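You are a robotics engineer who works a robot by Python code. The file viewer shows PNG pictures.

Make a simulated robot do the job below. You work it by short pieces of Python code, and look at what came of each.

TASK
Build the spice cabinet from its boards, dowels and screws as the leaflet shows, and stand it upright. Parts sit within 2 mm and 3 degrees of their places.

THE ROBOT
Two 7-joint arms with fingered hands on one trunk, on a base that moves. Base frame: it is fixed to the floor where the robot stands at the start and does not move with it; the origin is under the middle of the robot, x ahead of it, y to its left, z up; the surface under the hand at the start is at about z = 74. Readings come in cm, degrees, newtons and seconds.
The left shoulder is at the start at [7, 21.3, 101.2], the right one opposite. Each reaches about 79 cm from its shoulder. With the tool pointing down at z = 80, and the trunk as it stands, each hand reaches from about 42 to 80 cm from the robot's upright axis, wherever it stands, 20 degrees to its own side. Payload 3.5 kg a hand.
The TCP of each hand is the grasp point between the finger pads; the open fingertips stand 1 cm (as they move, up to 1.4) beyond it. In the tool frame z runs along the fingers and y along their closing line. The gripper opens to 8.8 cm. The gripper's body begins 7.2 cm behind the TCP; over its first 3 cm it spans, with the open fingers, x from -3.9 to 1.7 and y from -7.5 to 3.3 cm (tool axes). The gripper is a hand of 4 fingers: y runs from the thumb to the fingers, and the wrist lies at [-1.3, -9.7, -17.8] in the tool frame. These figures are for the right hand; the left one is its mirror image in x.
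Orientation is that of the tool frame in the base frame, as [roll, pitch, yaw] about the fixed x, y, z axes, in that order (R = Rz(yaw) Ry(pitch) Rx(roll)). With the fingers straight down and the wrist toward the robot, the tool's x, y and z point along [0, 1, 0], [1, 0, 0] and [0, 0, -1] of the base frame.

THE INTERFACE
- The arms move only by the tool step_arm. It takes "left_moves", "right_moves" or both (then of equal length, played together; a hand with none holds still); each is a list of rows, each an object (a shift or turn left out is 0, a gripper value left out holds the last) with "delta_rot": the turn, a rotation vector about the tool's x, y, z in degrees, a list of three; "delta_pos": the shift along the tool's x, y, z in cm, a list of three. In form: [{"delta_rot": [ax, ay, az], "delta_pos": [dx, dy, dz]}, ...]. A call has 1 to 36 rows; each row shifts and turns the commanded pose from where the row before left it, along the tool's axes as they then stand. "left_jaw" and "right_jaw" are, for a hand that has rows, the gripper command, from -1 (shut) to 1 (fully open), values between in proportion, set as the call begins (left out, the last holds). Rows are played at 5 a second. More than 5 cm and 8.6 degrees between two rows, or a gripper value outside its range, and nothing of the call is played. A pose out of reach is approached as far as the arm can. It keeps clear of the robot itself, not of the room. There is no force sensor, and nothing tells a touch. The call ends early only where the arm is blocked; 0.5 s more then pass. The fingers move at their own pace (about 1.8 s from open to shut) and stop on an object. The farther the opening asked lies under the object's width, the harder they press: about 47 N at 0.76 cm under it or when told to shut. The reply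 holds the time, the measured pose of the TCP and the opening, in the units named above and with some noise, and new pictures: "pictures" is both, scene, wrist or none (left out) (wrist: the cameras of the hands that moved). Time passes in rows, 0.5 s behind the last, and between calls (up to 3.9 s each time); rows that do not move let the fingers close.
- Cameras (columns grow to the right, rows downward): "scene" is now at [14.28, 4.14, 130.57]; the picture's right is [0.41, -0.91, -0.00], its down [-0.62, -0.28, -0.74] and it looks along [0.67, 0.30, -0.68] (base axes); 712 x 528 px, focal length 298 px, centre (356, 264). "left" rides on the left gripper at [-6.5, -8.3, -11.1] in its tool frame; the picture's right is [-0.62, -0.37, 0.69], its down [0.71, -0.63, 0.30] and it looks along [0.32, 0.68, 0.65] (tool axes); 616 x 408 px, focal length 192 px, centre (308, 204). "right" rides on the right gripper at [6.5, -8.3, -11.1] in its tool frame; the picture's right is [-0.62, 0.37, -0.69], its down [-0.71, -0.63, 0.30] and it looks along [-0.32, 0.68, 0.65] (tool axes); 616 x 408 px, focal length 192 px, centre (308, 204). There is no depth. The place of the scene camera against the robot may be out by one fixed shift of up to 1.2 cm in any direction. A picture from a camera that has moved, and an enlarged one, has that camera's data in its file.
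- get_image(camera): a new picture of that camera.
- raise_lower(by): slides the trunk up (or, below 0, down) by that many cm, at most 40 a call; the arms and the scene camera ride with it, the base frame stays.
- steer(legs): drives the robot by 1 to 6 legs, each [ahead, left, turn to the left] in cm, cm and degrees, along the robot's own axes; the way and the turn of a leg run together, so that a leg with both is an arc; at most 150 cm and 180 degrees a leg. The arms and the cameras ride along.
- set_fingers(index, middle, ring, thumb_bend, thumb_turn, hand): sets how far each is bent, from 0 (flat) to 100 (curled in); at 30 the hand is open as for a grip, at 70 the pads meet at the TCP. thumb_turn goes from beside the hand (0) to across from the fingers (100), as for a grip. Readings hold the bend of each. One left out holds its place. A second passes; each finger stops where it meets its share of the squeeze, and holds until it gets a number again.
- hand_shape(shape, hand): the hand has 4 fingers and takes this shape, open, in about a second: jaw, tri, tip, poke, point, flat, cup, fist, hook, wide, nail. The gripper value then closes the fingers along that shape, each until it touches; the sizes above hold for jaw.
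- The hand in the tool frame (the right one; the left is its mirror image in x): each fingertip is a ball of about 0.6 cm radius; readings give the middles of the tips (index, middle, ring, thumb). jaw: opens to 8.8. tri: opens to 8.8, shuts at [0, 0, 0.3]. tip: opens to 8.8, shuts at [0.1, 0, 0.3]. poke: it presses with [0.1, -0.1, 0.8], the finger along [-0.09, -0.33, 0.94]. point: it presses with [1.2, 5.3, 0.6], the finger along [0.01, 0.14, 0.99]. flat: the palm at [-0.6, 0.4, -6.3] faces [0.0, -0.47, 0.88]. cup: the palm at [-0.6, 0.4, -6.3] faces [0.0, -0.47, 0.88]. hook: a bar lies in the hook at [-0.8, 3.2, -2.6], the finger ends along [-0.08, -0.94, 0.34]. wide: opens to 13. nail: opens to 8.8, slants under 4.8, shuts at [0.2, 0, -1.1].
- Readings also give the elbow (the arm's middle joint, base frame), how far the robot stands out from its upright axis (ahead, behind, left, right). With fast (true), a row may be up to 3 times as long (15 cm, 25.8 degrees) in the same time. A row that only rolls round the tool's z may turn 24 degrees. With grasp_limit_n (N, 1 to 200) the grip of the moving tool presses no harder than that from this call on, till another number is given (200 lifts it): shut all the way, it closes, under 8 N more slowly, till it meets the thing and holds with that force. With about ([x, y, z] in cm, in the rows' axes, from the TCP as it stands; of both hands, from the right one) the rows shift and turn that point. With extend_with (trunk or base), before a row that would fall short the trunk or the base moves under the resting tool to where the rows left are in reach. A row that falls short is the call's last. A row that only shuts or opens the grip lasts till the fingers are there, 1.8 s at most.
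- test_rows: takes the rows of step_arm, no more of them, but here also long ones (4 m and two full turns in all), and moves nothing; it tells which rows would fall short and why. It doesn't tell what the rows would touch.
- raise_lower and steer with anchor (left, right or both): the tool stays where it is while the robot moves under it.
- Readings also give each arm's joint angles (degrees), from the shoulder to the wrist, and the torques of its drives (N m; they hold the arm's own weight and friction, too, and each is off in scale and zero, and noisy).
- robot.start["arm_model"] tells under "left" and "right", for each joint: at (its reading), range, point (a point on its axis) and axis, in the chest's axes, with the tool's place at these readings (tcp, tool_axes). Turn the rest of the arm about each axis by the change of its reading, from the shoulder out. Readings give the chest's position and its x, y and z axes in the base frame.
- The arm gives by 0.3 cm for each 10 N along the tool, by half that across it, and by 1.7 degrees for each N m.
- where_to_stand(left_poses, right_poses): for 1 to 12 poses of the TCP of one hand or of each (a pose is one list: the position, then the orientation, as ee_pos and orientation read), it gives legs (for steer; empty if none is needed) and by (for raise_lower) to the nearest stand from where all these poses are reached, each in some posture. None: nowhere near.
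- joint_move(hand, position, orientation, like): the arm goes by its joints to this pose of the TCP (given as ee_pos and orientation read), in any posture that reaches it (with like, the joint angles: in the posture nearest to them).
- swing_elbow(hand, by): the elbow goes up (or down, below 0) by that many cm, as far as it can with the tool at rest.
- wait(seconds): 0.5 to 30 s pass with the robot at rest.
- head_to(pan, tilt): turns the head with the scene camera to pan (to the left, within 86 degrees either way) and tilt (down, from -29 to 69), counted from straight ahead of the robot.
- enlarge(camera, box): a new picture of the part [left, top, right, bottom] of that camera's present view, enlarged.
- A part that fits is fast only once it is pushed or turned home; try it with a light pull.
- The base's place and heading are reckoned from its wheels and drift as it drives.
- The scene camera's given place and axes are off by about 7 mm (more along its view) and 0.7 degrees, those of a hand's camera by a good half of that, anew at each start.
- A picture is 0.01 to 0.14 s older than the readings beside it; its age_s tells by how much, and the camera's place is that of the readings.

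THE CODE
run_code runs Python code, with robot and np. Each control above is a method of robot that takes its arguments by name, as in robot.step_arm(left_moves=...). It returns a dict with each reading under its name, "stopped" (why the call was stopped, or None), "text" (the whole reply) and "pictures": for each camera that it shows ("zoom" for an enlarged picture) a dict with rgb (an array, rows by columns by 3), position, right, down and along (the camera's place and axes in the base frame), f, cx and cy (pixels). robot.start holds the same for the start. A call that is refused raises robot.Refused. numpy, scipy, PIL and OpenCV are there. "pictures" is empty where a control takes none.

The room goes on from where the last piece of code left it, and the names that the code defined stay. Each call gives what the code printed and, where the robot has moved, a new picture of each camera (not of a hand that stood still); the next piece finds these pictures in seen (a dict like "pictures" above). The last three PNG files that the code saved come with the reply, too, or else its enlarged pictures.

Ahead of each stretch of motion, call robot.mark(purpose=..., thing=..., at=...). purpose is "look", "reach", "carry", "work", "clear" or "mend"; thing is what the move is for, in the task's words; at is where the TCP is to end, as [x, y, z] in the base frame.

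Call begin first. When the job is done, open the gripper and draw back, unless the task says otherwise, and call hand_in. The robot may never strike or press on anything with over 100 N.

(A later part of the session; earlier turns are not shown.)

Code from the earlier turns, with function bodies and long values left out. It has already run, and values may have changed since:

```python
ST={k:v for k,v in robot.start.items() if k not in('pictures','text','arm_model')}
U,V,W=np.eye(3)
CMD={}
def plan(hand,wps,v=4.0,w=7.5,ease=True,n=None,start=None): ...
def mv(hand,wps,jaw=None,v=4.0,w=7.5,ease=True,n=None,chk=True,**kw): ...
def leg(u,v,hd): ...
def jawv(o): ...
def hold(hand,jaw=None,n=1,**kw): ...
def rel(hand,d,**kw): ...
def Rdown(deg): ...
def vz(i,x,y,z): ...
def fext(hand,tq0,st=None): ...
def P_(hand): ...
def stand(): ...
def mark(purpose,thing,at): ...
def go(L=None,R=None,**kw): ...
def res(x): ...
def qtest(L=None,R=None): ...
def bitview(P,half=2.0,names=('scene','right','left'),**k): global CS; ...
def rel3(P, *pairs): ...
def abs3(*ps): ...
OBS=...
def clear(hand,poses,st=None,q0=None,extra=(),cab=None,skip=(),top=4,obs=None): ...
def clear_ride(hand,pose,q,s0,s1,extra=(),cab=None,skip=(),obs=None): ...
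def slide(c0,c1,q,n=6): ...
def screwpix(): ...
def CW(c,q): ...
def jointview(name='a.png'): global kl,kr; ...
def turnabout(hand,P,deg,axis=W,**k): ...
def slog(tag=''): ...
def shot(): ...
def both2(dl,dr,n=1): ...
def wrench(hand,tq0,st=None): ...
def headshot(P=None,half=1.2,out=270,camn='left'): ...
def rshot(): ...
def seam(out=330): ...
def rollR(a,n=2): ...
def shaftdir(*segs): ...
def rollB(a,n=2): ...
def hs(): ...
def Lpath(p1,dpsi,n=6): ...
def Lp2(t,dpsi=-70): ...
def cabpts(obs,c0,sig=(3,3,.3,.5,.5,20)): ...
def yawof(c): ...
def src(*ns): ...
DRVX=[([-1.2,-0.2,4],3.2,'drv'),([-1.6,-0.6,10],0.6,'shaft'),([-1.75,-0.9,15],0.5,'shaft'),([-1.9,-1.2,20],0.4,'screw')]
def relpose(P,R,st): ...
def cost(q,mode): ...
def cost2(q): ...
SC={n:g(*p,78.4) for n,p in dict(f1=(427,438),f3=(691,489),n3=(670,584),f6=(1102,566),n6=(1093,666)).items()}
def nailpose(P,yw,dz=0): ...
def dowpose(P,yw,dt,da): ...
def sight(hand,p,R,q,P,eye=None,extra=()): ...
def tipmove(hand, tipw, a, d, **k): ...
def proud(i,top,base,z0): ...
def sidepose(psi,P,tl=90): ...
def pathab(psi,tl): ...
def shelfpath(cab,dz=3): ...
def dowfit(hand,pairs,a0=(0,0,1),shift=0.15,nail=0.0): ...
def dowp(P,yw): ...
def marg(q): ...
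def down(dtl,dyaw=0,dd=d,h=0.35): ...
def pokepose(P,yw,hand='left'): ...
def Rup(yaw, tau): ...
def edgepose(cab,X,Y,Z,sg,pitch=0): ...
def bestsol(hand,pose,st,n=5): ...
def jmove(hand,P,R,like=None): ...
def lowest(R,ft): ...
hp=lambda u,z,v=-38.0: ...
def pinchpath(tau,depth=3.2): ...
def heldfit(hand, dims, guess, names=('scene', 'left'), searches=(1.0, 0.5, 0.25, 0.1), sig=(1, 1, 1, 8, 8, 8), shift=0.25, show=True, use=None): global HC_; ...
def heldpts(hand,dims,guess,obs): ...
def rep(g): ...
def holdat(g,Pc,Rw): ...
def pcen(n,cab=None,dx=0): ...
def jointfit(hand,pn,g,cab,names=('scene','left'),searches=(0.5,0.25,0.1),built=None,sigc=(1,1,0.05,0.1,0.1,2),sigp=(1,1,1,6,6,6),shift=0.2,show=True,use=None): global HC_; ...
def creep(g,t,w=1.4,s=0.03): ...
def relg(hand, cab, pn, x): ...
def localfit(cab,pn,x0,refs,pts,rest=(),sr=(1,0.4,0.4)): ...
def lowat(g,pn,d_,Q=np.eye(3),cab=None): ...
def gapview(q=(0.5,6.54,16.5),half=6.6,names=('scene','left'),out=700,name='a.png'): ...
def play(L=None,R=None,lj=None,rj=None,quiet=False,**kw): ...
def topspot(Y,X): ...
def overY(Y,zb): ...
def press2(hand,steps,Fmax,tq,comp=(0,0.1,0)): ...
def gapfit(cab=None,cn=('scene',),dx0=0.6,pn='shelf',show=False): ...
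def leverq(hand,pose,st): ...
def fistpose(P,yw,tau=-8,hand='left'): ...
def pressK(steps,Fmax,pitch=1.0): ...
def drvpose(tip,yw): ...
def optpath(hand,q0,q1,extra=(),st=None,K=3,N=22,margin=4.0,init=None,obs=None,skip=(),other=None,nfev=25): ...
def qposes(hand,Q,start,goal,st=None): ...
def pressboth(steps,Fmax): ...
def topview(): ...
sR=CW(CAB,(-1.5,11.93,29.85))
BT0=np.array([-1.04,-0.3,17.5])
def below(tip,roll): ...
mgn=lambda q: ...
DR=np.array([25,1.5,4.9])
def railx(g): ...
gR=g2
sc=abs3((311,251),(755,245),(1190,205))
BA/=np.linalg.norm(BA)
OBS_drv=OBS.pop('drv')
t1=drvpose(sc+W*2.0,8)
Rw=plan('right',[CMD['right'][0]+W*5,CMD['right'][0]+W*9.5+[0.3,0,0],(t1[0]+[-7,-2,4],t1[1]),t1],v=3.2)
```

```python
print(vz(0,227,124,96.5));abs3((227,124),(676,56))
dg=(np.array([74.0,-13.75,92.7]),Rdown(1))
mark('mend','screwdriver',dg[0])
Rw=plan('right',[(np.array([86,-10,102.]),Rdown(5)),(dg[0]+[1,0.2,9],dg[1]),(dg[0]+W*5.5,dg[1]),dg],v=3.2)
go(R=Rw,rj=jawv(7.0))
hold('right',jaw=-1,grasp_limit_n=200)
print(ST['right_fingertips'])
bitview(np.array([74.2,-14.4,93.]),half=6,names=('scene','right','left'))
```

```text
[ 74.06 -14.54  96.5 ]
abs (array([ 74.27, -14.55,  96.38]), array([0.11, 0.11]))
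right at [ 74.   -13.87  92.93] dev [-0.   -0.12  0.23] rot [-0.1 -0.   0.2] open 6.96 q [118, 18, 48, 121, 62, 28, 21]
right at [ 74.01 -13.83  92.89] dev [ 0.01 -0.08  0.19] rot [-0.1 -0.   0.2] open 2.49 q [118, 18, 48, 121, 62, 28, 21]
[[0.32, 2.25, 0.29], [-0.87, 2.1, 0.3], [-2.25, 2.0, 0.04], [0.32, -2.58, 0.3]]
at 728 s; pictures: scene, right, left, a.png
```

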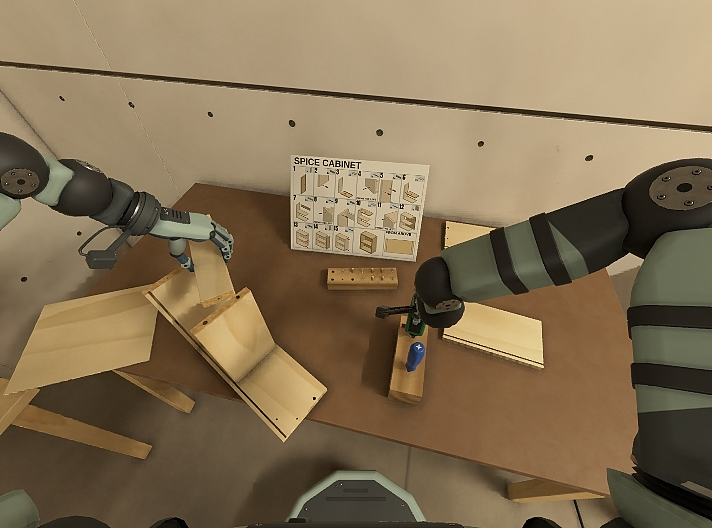

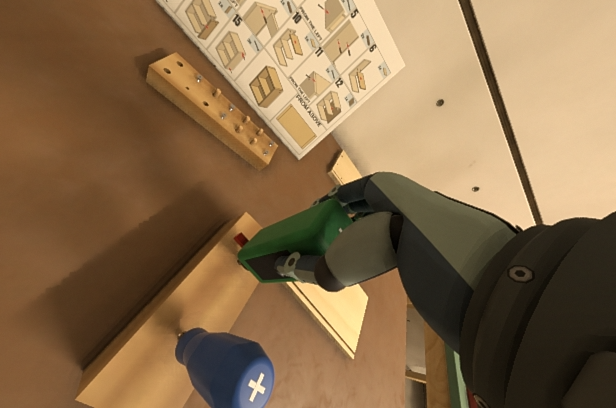

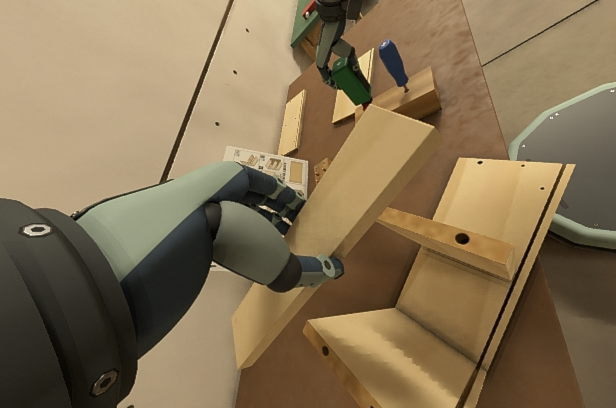

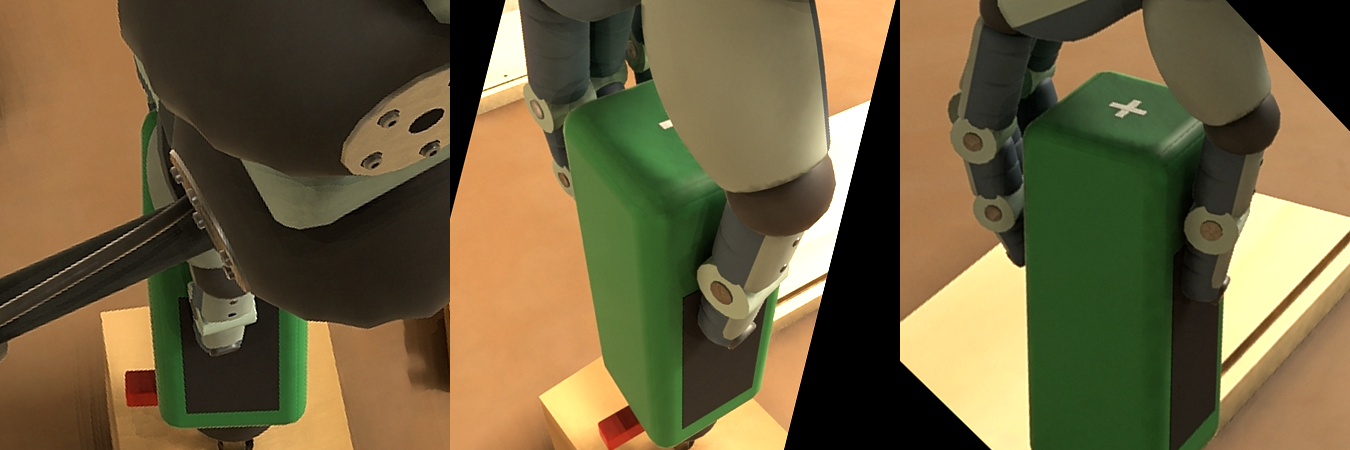

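```python
OBS_drv=OBS.pop('drv')
tq=np.array(ST['right_joint torques'])
BT=np.array([-0.7,-0.3,18.5]);BA=np.array([0,0,1.])
sc=np.array([93.0,-6.7,78.4]);t1=drvpose(sc+W*2.0,8)
mark('carry','screwdriver',t1[0])
mv('right',[CMD['right'][0]+W*9.3],v=3.0)
print(fext('right',tq),ST['right_fingertips'])
p,R=P_('right');bitview(p+R@(BT-[0,0,3]),half=6,names=('scene','right','left'))
```

```text
right at [ 74.03 -13.87 102.11] dev [ 0.03 -0.12  0.11] rot [-0.1 -0.   0.2] open 2.39 q [132, 22, 54, 125, 66, 13, 19]
[-2.48  0.33 -0.12] [[0.5, 2.22, 0.31], [-0.87, 2.1, 0.3], [-2.25, 2.0, 0.04], [-0.02, -2.61, 0.31]]
at 729 s; pictures: scene, right, left, a.png
```

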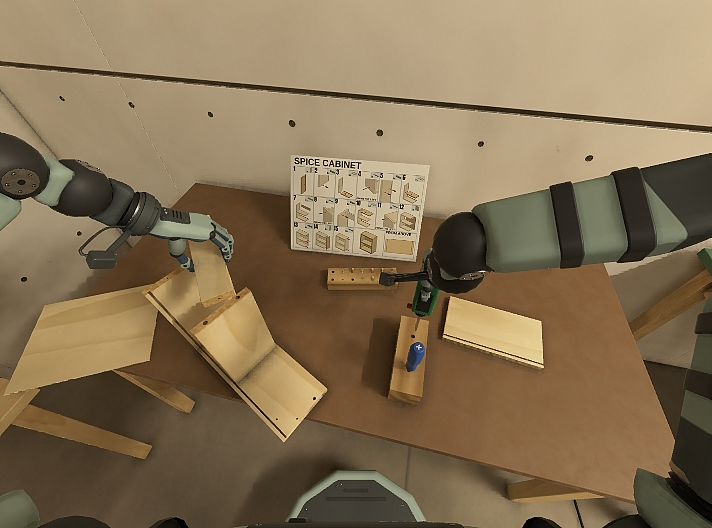

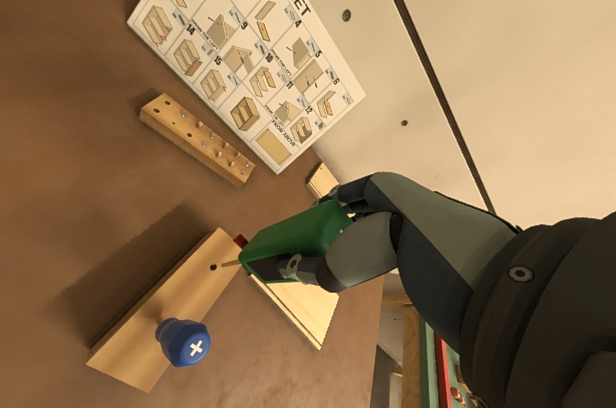

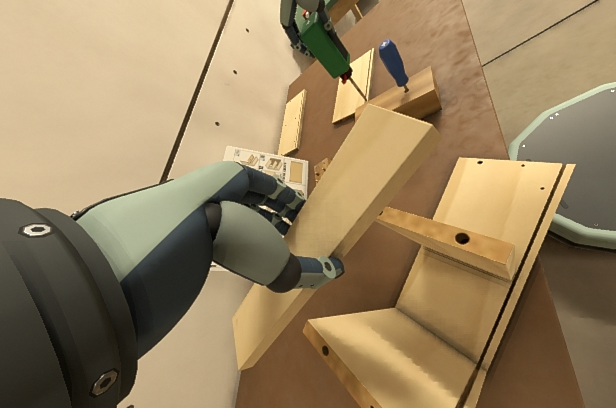

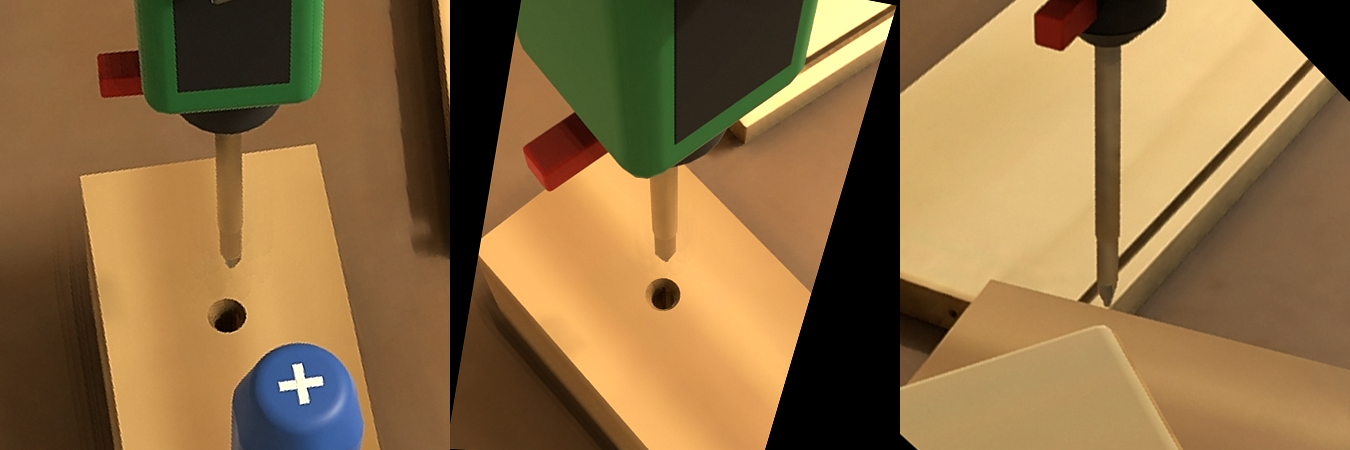

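```python
p,R=P_('right');T=abs3((231,266),(665,259),(1107,305));print('BT',R.T@(T-p));Hh=abs3((227,315),(662,294));print(vz(0,227,315,81.4),vz(1,662,294,81.4))
BT=R.T@(T-p);BA=BT-np.array([-0.7,-0.25,0]);BA/=np.linalg.norm(BA);print(BA)
t1=drvpose(sc+W*1.6,8)
Rw=plan('right',[(t1[0]+[-7,-2.5,3.3],t1[1]),t1],v=3.2)
clear('right',Rw,extra=DRVX[:3])
mark('reach','screw',t1[0])
go(R=Rw)
print(ST['right_fingertips'])
bitview(sc+W*1.0,half=2.2)
```

```text
abs (array([ 74.17, -14.69,  83.61]), array([0.16, 0.2 , 0.16]))
BT [-0.79  0.13 18.51]
abs (array([ 74.3 , -14.63,  80.23]), array([0.17, 0.17]))
[ 73.79 -14.68  81.4 ] [ 73.89 -14.22  81.4 ]
[-0.    0.02  1.  ]
right ikerr 0.0 [(3.4, 'leaf', 'hand', 8), (4.2, 'rack', 'shaft', 8), (5.0, 'block', 'shaft', 2), (5.7, 'blue', 'drv', 0)] q [110, 4, 45, 59, 45, -6, -21]
right at [93.21 -5.97 98.7 ] dev [ 0.06 -0.    0.19] rot [-0.2 -0.3  0.1] open 2.39 q [111, 5, 46, 61, 46, -5, -21]
[[0.5, 2.22, 0.31], [-0.82, 2.11, 0.48], [-2.31, 2.08, 0.03], [-0.09, -2.59, 0.24]]
at 732 s; pictures: scene, right, a.png
```

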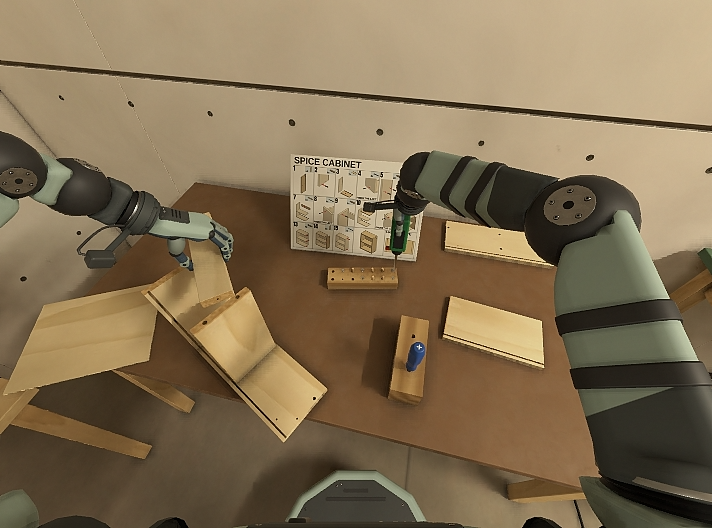

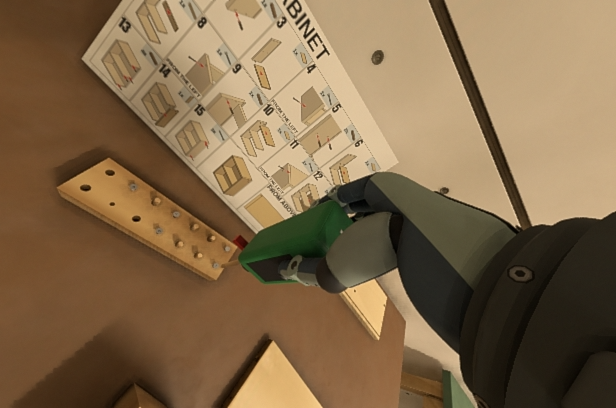

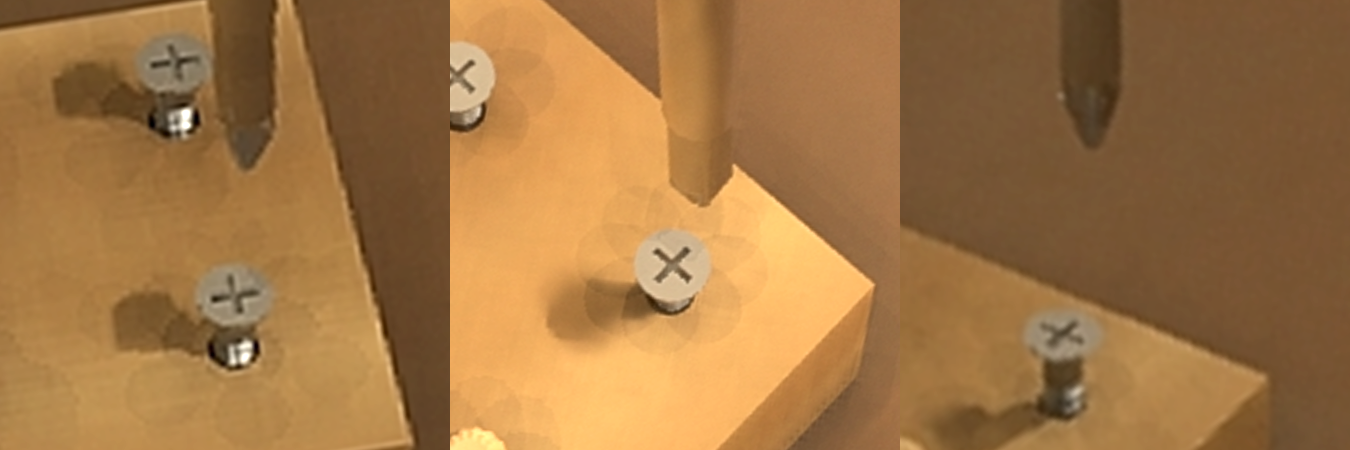

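```python
d=rel3(sc+W,((247,168),(234,295)),((702,199),(672,264)),((1092,147),(1063,333)))
rel('right',d+W*0.35,v=1.0)
bitview(sc+W*0.3,half=1.5)
```

```text
rel [ 0.3   0.14 -2.4 ] res [ 0.    0.    0.01  0.01 -0.02 -0.01]
right at [93.57 -5.96 96.63] dev [ 0.12 -0.12  0.17] rot [-0.1 -0.4  0. ] open 2.39 q [109, 5, 46, 59, 44, -4, -21]
at 734 s; pictures: scene, right, a.png
```

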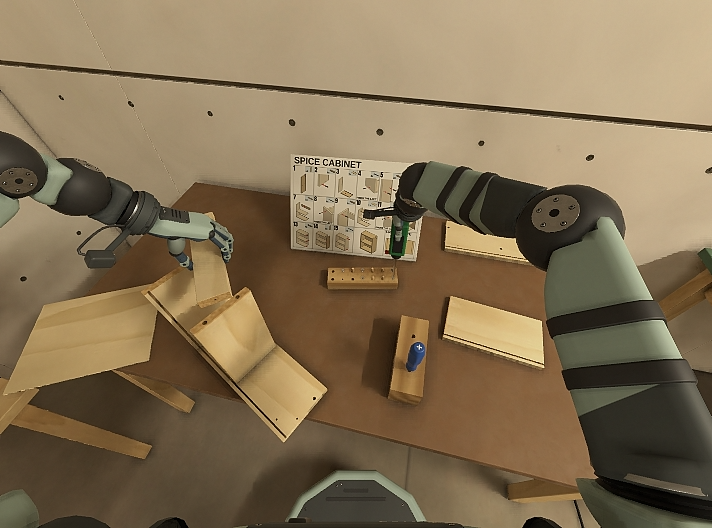

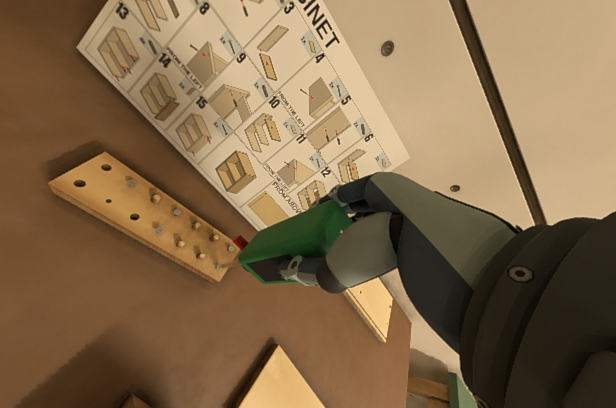

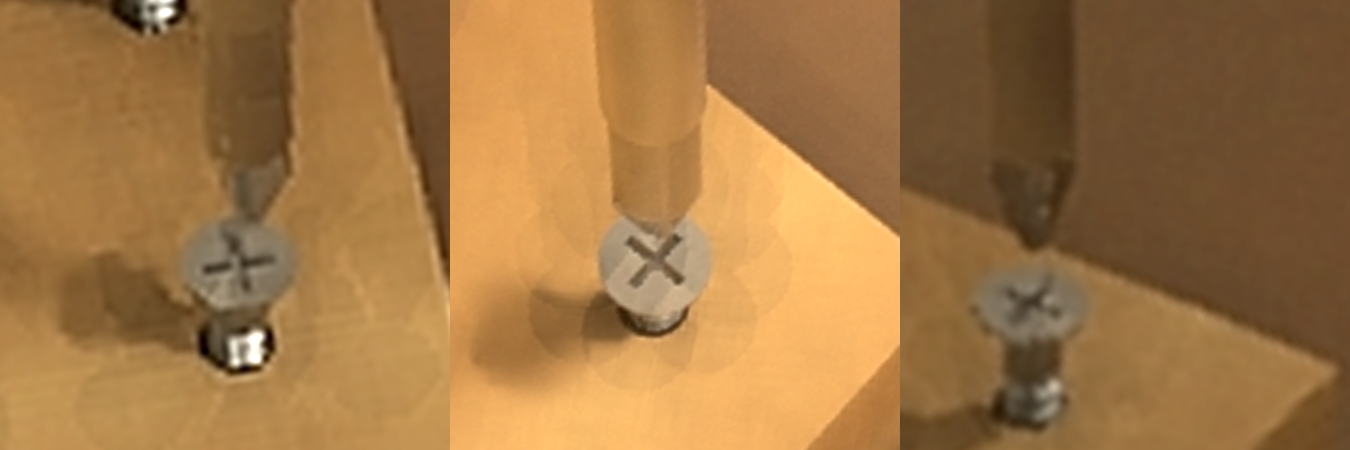

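```python
d=rel3(sc,((250,222),(238,268)),((660,233),(656,261)),((1034,248),(1030,302)))
tq=np.array(ST['right_joint torques'])
rel('right',d-W*0.3,n=2)
print(fext('right',tq))
bitview(sc+W*0.1,half=1.5)
```

```text
rel [-0.04  0.06 -0.42] res [ 0.02 -0.02 -0.    0.02  0.    0.01]
right at [93.28 -5.79 96.03] dev [-0.13 -0.02  0.29] rot [-0.1 -0.5  0. ] open 2.39 q [108, 4, 45, 59, 44, -3, -21]
[-0.78 -0.36  5.38]
at 734 s; pictures: scene, right, a.png
```

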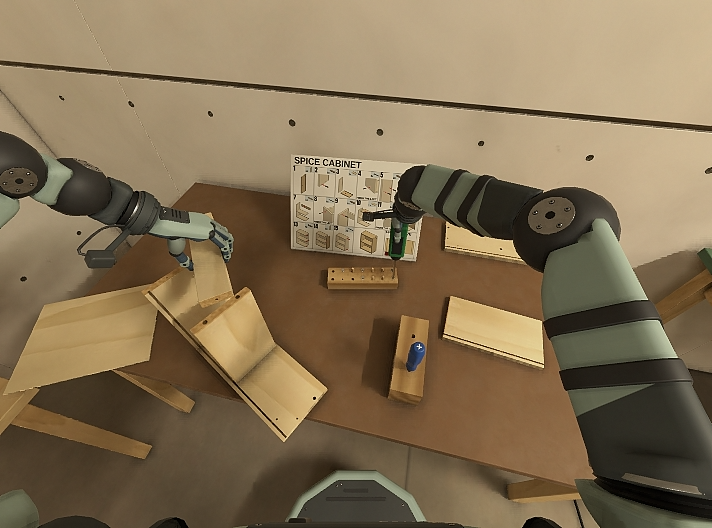

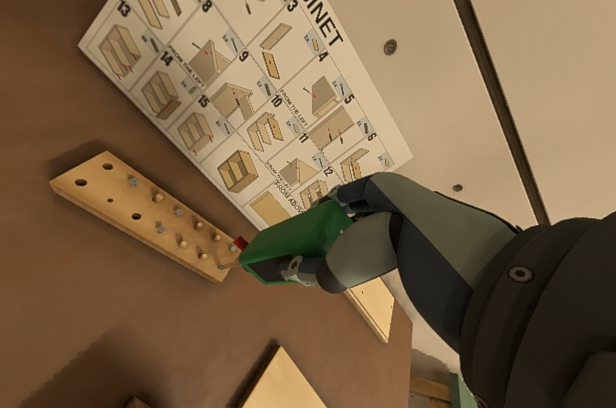

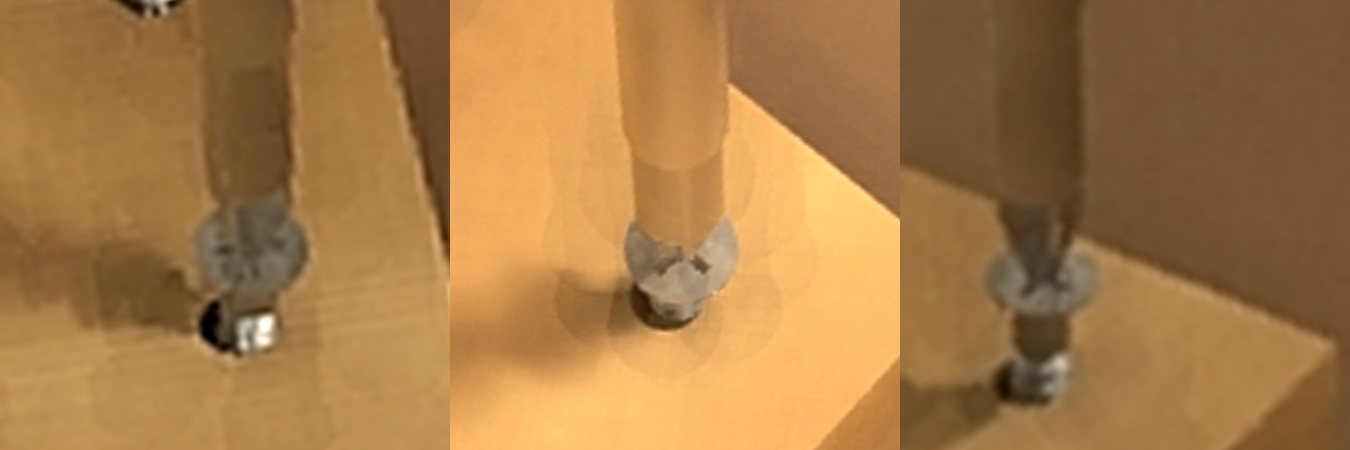

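```python
mark('carry','screw',sR-W*22)
mv('right',[CMD['right'][0]+W*3+[0,0.08,0],CMD['right'][0]+W*6.5],v=1.6)
p,R=P_('right');bitview(p+R@(BT+[0,0,1]),half=3.5)
print(ST['left_fingertips'],ST['right_fingertips'])
```

```text
right at [ 93.44  -5.88 102.42] dev [ 0.03 -0.11  0.18] rot [-0.  -0.3  0.2] open 2.34 q [115, 4, 46, 60, 48, -9, -22]
[[-0.62, 2.61, 0.27], [0.98, 2.67, 0.31], [2.41, 2.59, 0.0], [0.2, -3.0, 0.16]] [[0.61, 2.17, 0.29], [-0.89, 2.21, 0.28], [-2.31, 2.08, 0.03], [-0.22, -2.56, 0.35]]
at 736 s; pictures: scene, right, left, a.png
```

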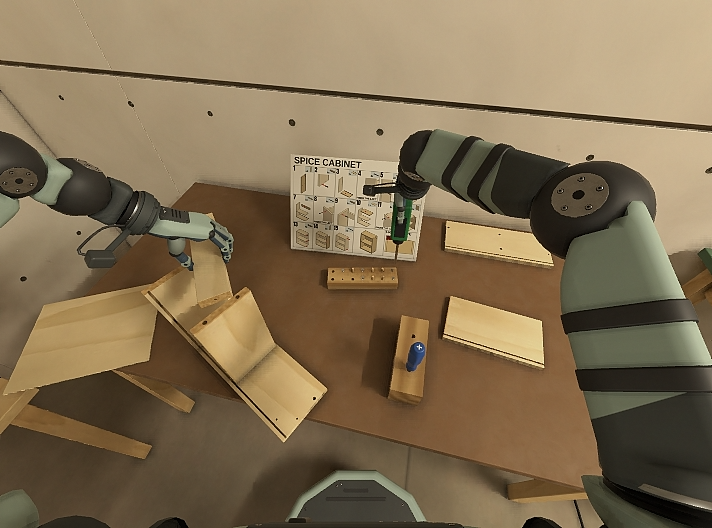

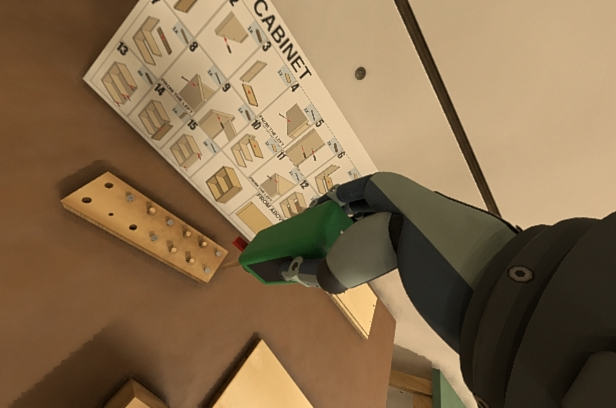

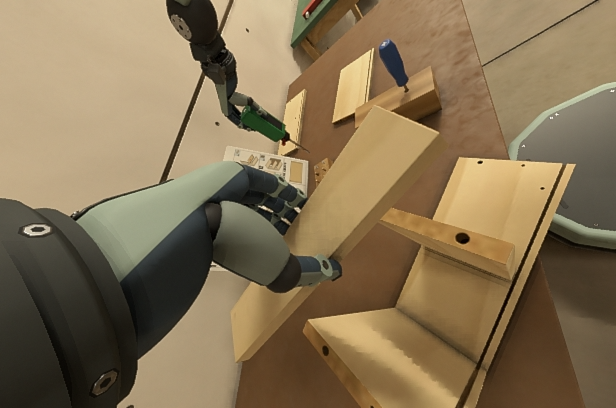

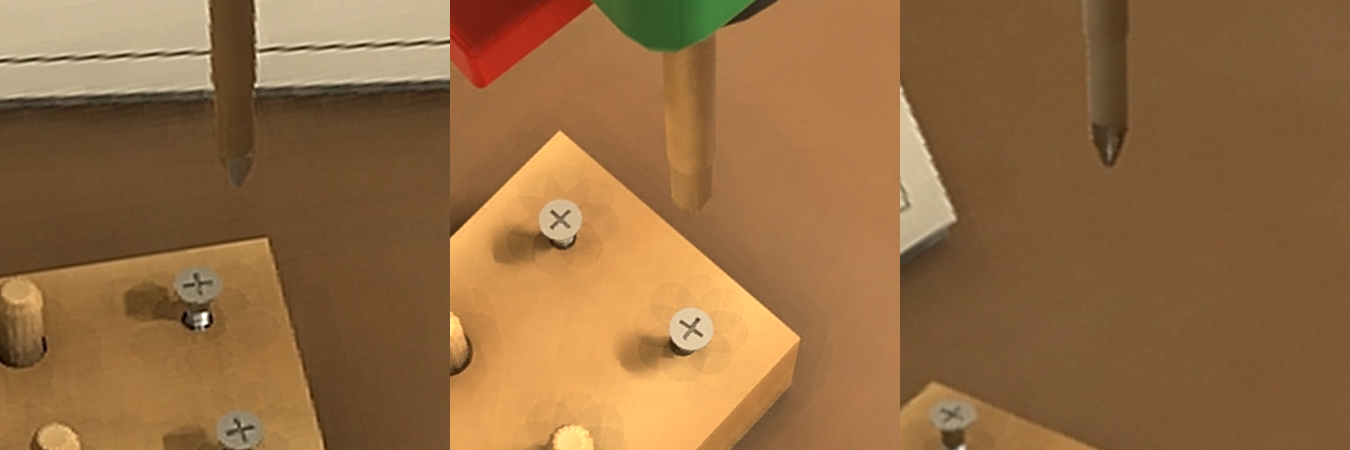

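```python
d=rel3(sc+W*3,((237,186),(240,429)),((692,209),(691,329)))
mark('mend','screw',CMD['right'][0]-W*6.3)
rel('right',np.array([0.0,0.0,-5.7]),v=2.0)
bitview(sc+W*0.3,half=1.5)
```

```text
rel [ 0.12 -0.05 -6.08] res [ 0.01 -0.01 -0.01  0.01]
right at [93.41 -5.73 96.66] dev [-0.01  0.04  0.12] rot [-0.1 -0.4  0.1] open 2.34 q [108, 5, 47, 59, 46, -3, -22]
at 737 s; pictures: scene, right, a.png
```

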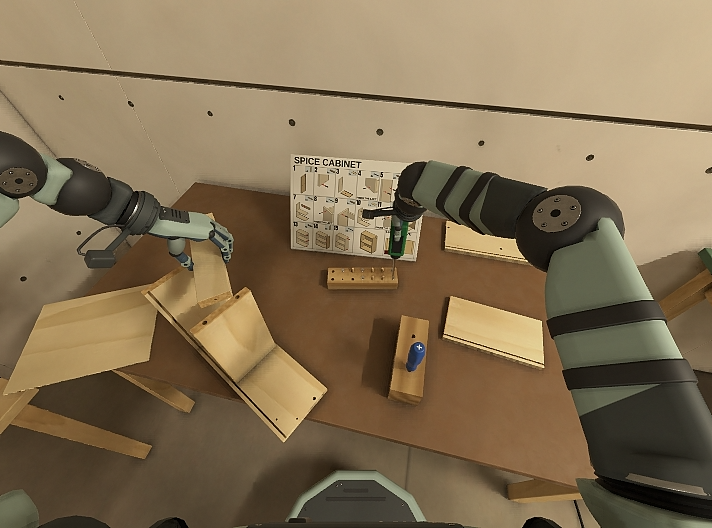

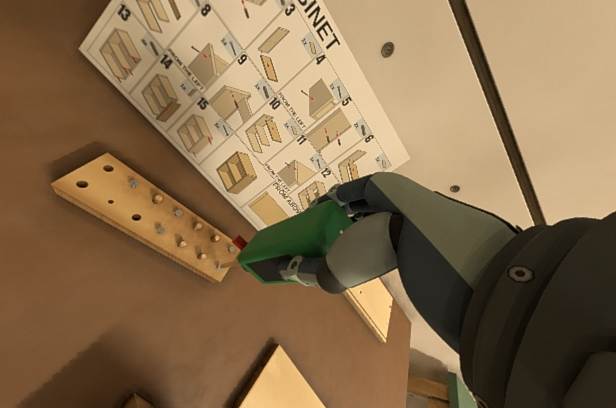

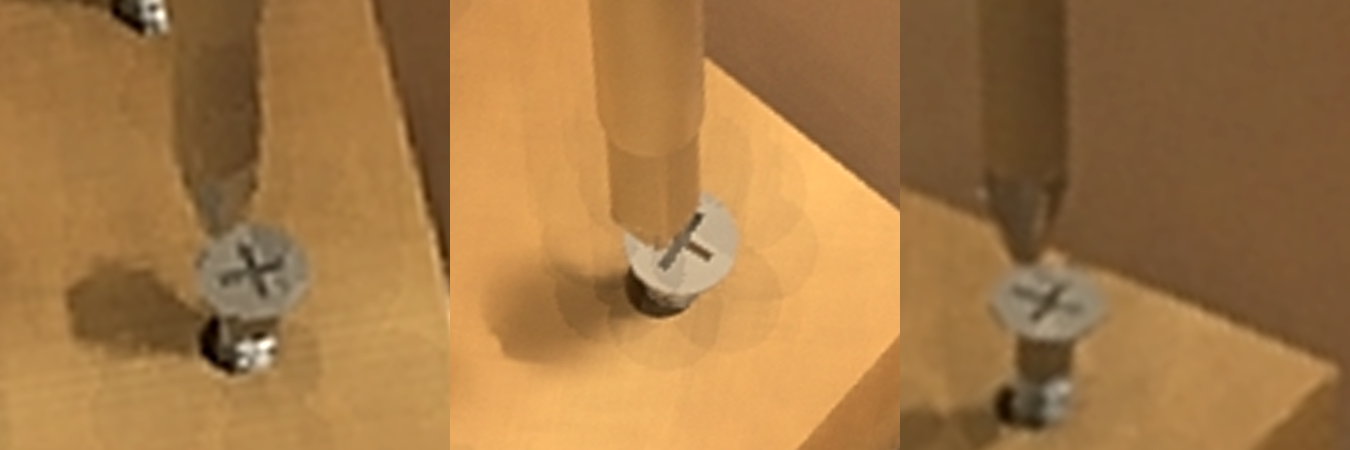

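```python
d=rel3(sc,((220,236),(252,272)),((655,243),(681,243)),((1025,265),(1049,302)))
tq=np.array(ST['right_joint torques'])
mv('right',[CMD['right'][0]+d*[1,1,0.3],CMD['right'][0]+d-W*0.6],v=0.35,ease=False)
print(fext('right',tq))
bitview(sc+W*0.1,half=1.5)
```

```text
rel [ 0.02 -0.22 -0.43] res [ 0.01  0.01 -0.01  0.01 -0.01 -0.02]
right at [93.37 -6.09 95.99] dev [-0.08 -0.1   0.48] rot [-0.1 -0.6  0.1] open 2.34 q [107, 5, 47, 59, 45, -2, -22]
[-1.38 -0.21  9.04]
at 739 s; pictures: scene, right, a.png
```

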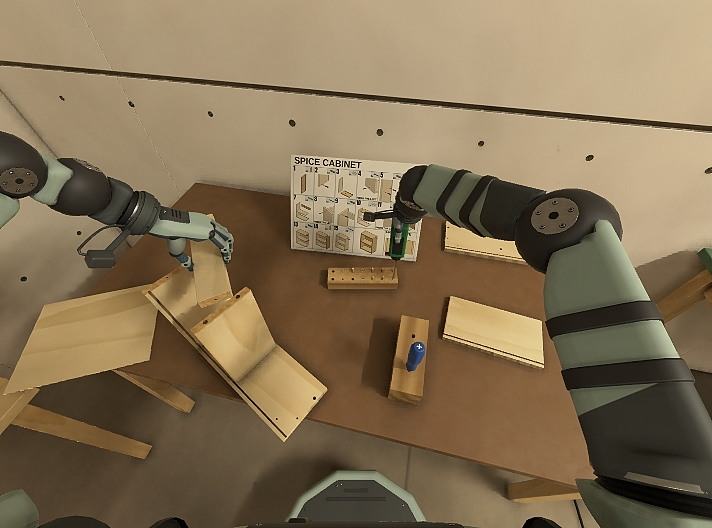

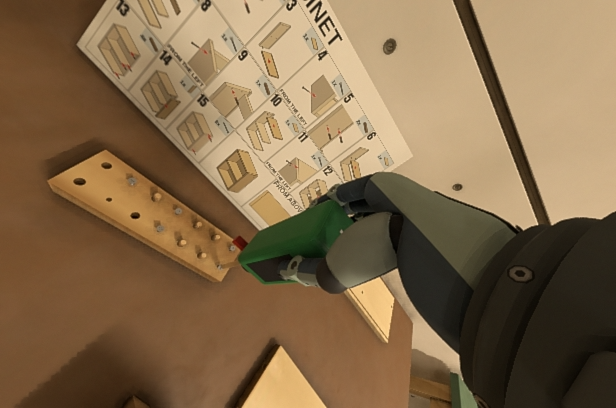

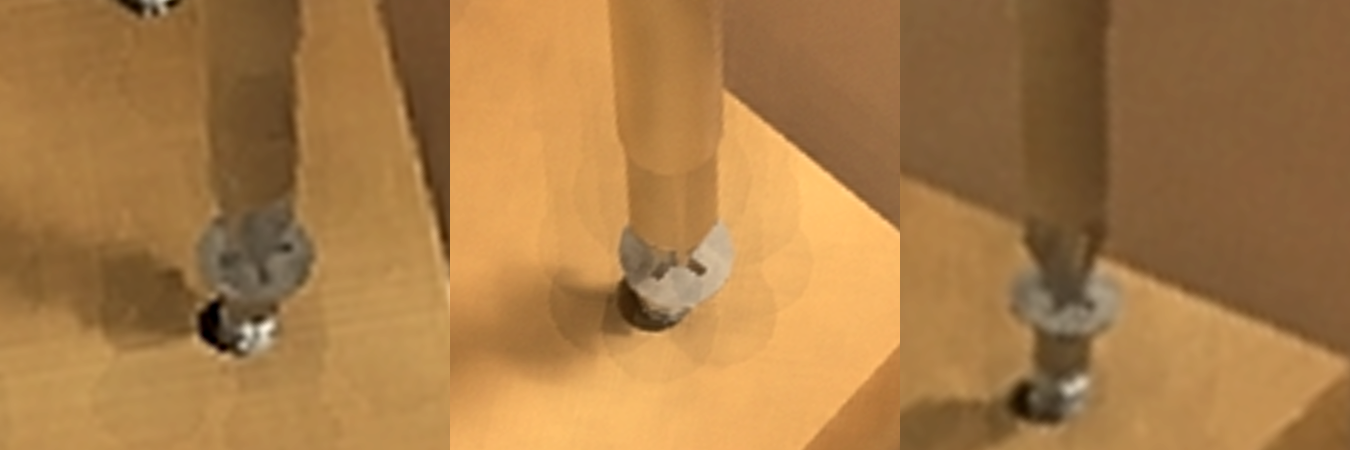

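```python
rel('right',[0.06,0.18,0.3],n=2)
print(fext('right',tq))
bitview(sc+W*0.1,half=1.5)
```

```text
right at [93.58 -5.94 95.96] dev [ 0.08 -0.12  0.15] rot [-0.1 -0.3  0.2] open 2.34 q [107, 5, 47, 59, 45, -3, -22]
[ 1.74  0.78 -0.06]
at 739 s; pictures: scene, a.png
```

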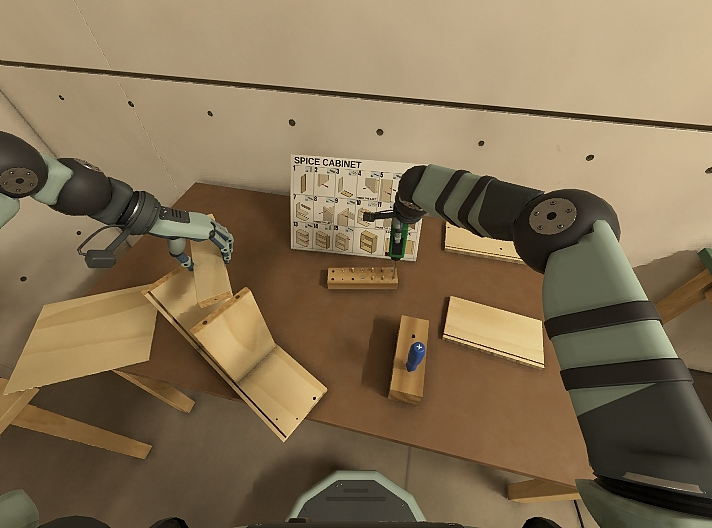

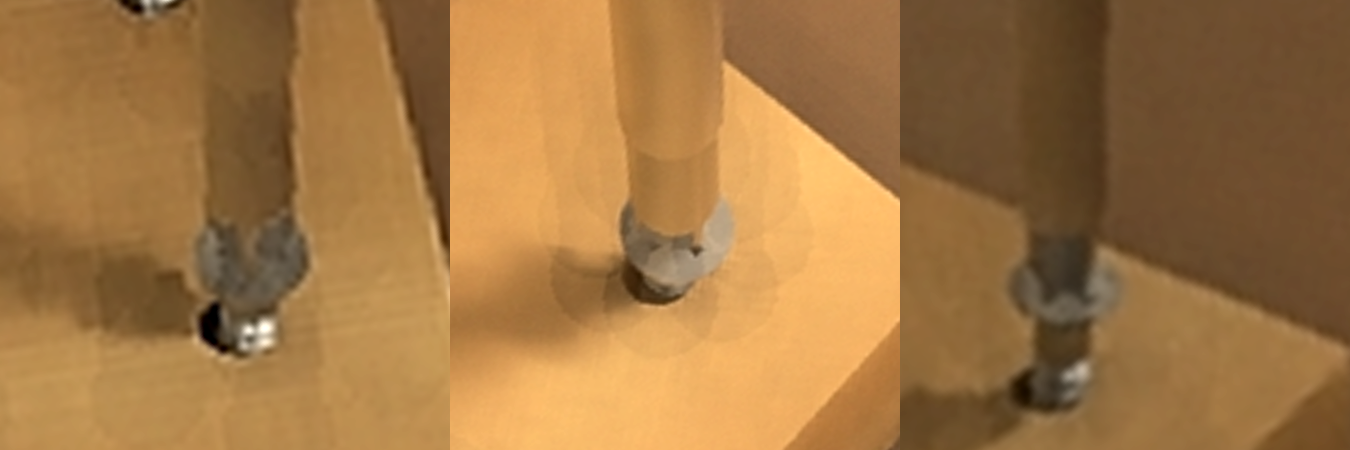

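```python
mv('right',[CMD['right'][0]+[0,0.12,1.2]],v=0.5,ease=False)
bitview(sc+W*0.6,half=1.8)
```

```text
right at [93.54 -5.85 97.31] dev [ 0.04 -0.15  0.3 ] rot [-0.1 -0.3  0.1] open 2.34 q [108, 5, 47, 58, 46, -4, -22]
at 740 s; pictures: scene, right, a.png
```

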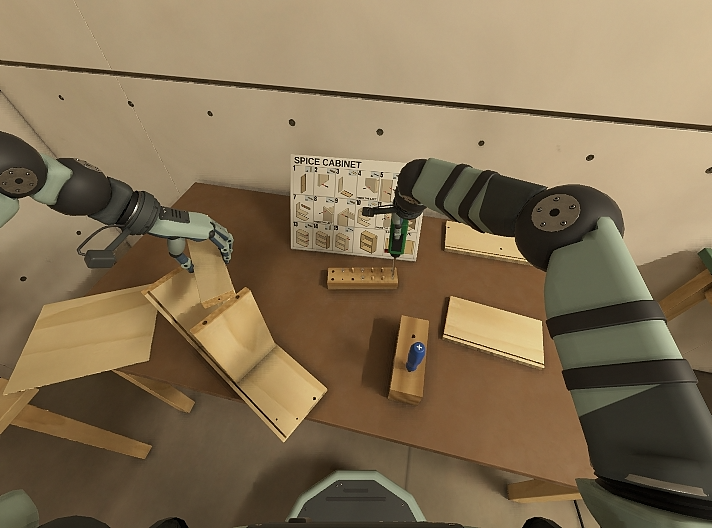

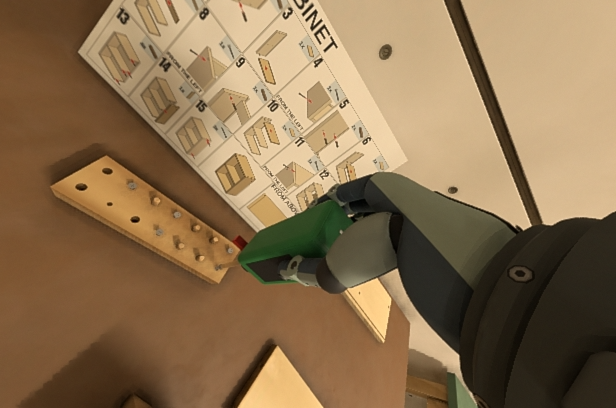

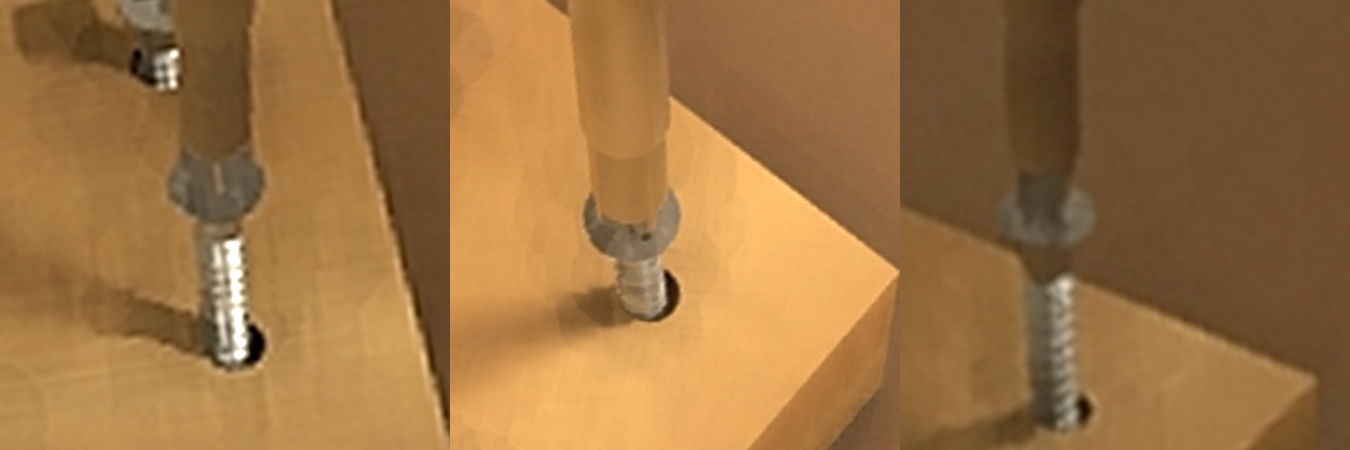

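```python
mark('carry','screw',sR-W*22)
mv('right',[CMD['right'][0]+[0,-0.15,1.2],CMD['right'][0]+[0,-0.15,5.5]],v=1.2)
p,R=P_('right');bitview(p+R@(BT+[0,0,1]),half=3.5)
DRVX=[([-0.75,-0.2,4.5],3.0,'drv'),([-0.75,-0.2,8],3.0,'drv'),([-0.8,0,13],0.6,'shaft'),([-0.8,0.1,17],0.5,'shaft'),([-0.8,0.15,21.5],0.4,'screw')]
S3h=(0,8,5,119.9)
clear_ride('right',CMD['right'],np.array(ST['right_joint angles']),stand(),S3h,extra=DRVX)
gR=heldfit('left',DR,gR,names=('left',),shift=0,show=False)
clear_ride('left',CMD['left'],np.array(ST['left_joint angles']),stand(),S3h,extra=railx(gR))
print(leg(*S3h[:3]))
```

```text
right at [ 93.52  -5.99 102.61] dev [ 0.02 -0.14  0.1 ] rot [-0.2 -0.3  0.3] open 2.34 q [115, 5, 48, 59, 49, -9, -23]
right ride [(1.8, 'rack', 'screw', 0), (3.9, 'leaf', 'hand', 0), (6.5, 'table', 'screw', 0), (8.7, 'block', 'screw', 6)]
fit [ 67.38  27.25 107.82  -2.     2.37   1.65] n 118 inl 116 edges 7 sd [0.01 0.06 0.05 0.3  0.45 0.28] shift 
in hand [ 2.86 -0.7   0.31] [-0.1 -3.1 -1.7]
left ride [(3.8, 'bot', 'rail', 1), (5.8, 'shelf', 'rail', 1), (24.9, 'leaf', 'rail', 0), (28.6, 'A', 'rail', 1)]
[-21.34, 23.75, -8.61]
at 742 s; pictures: scene, right, left, a.png
```

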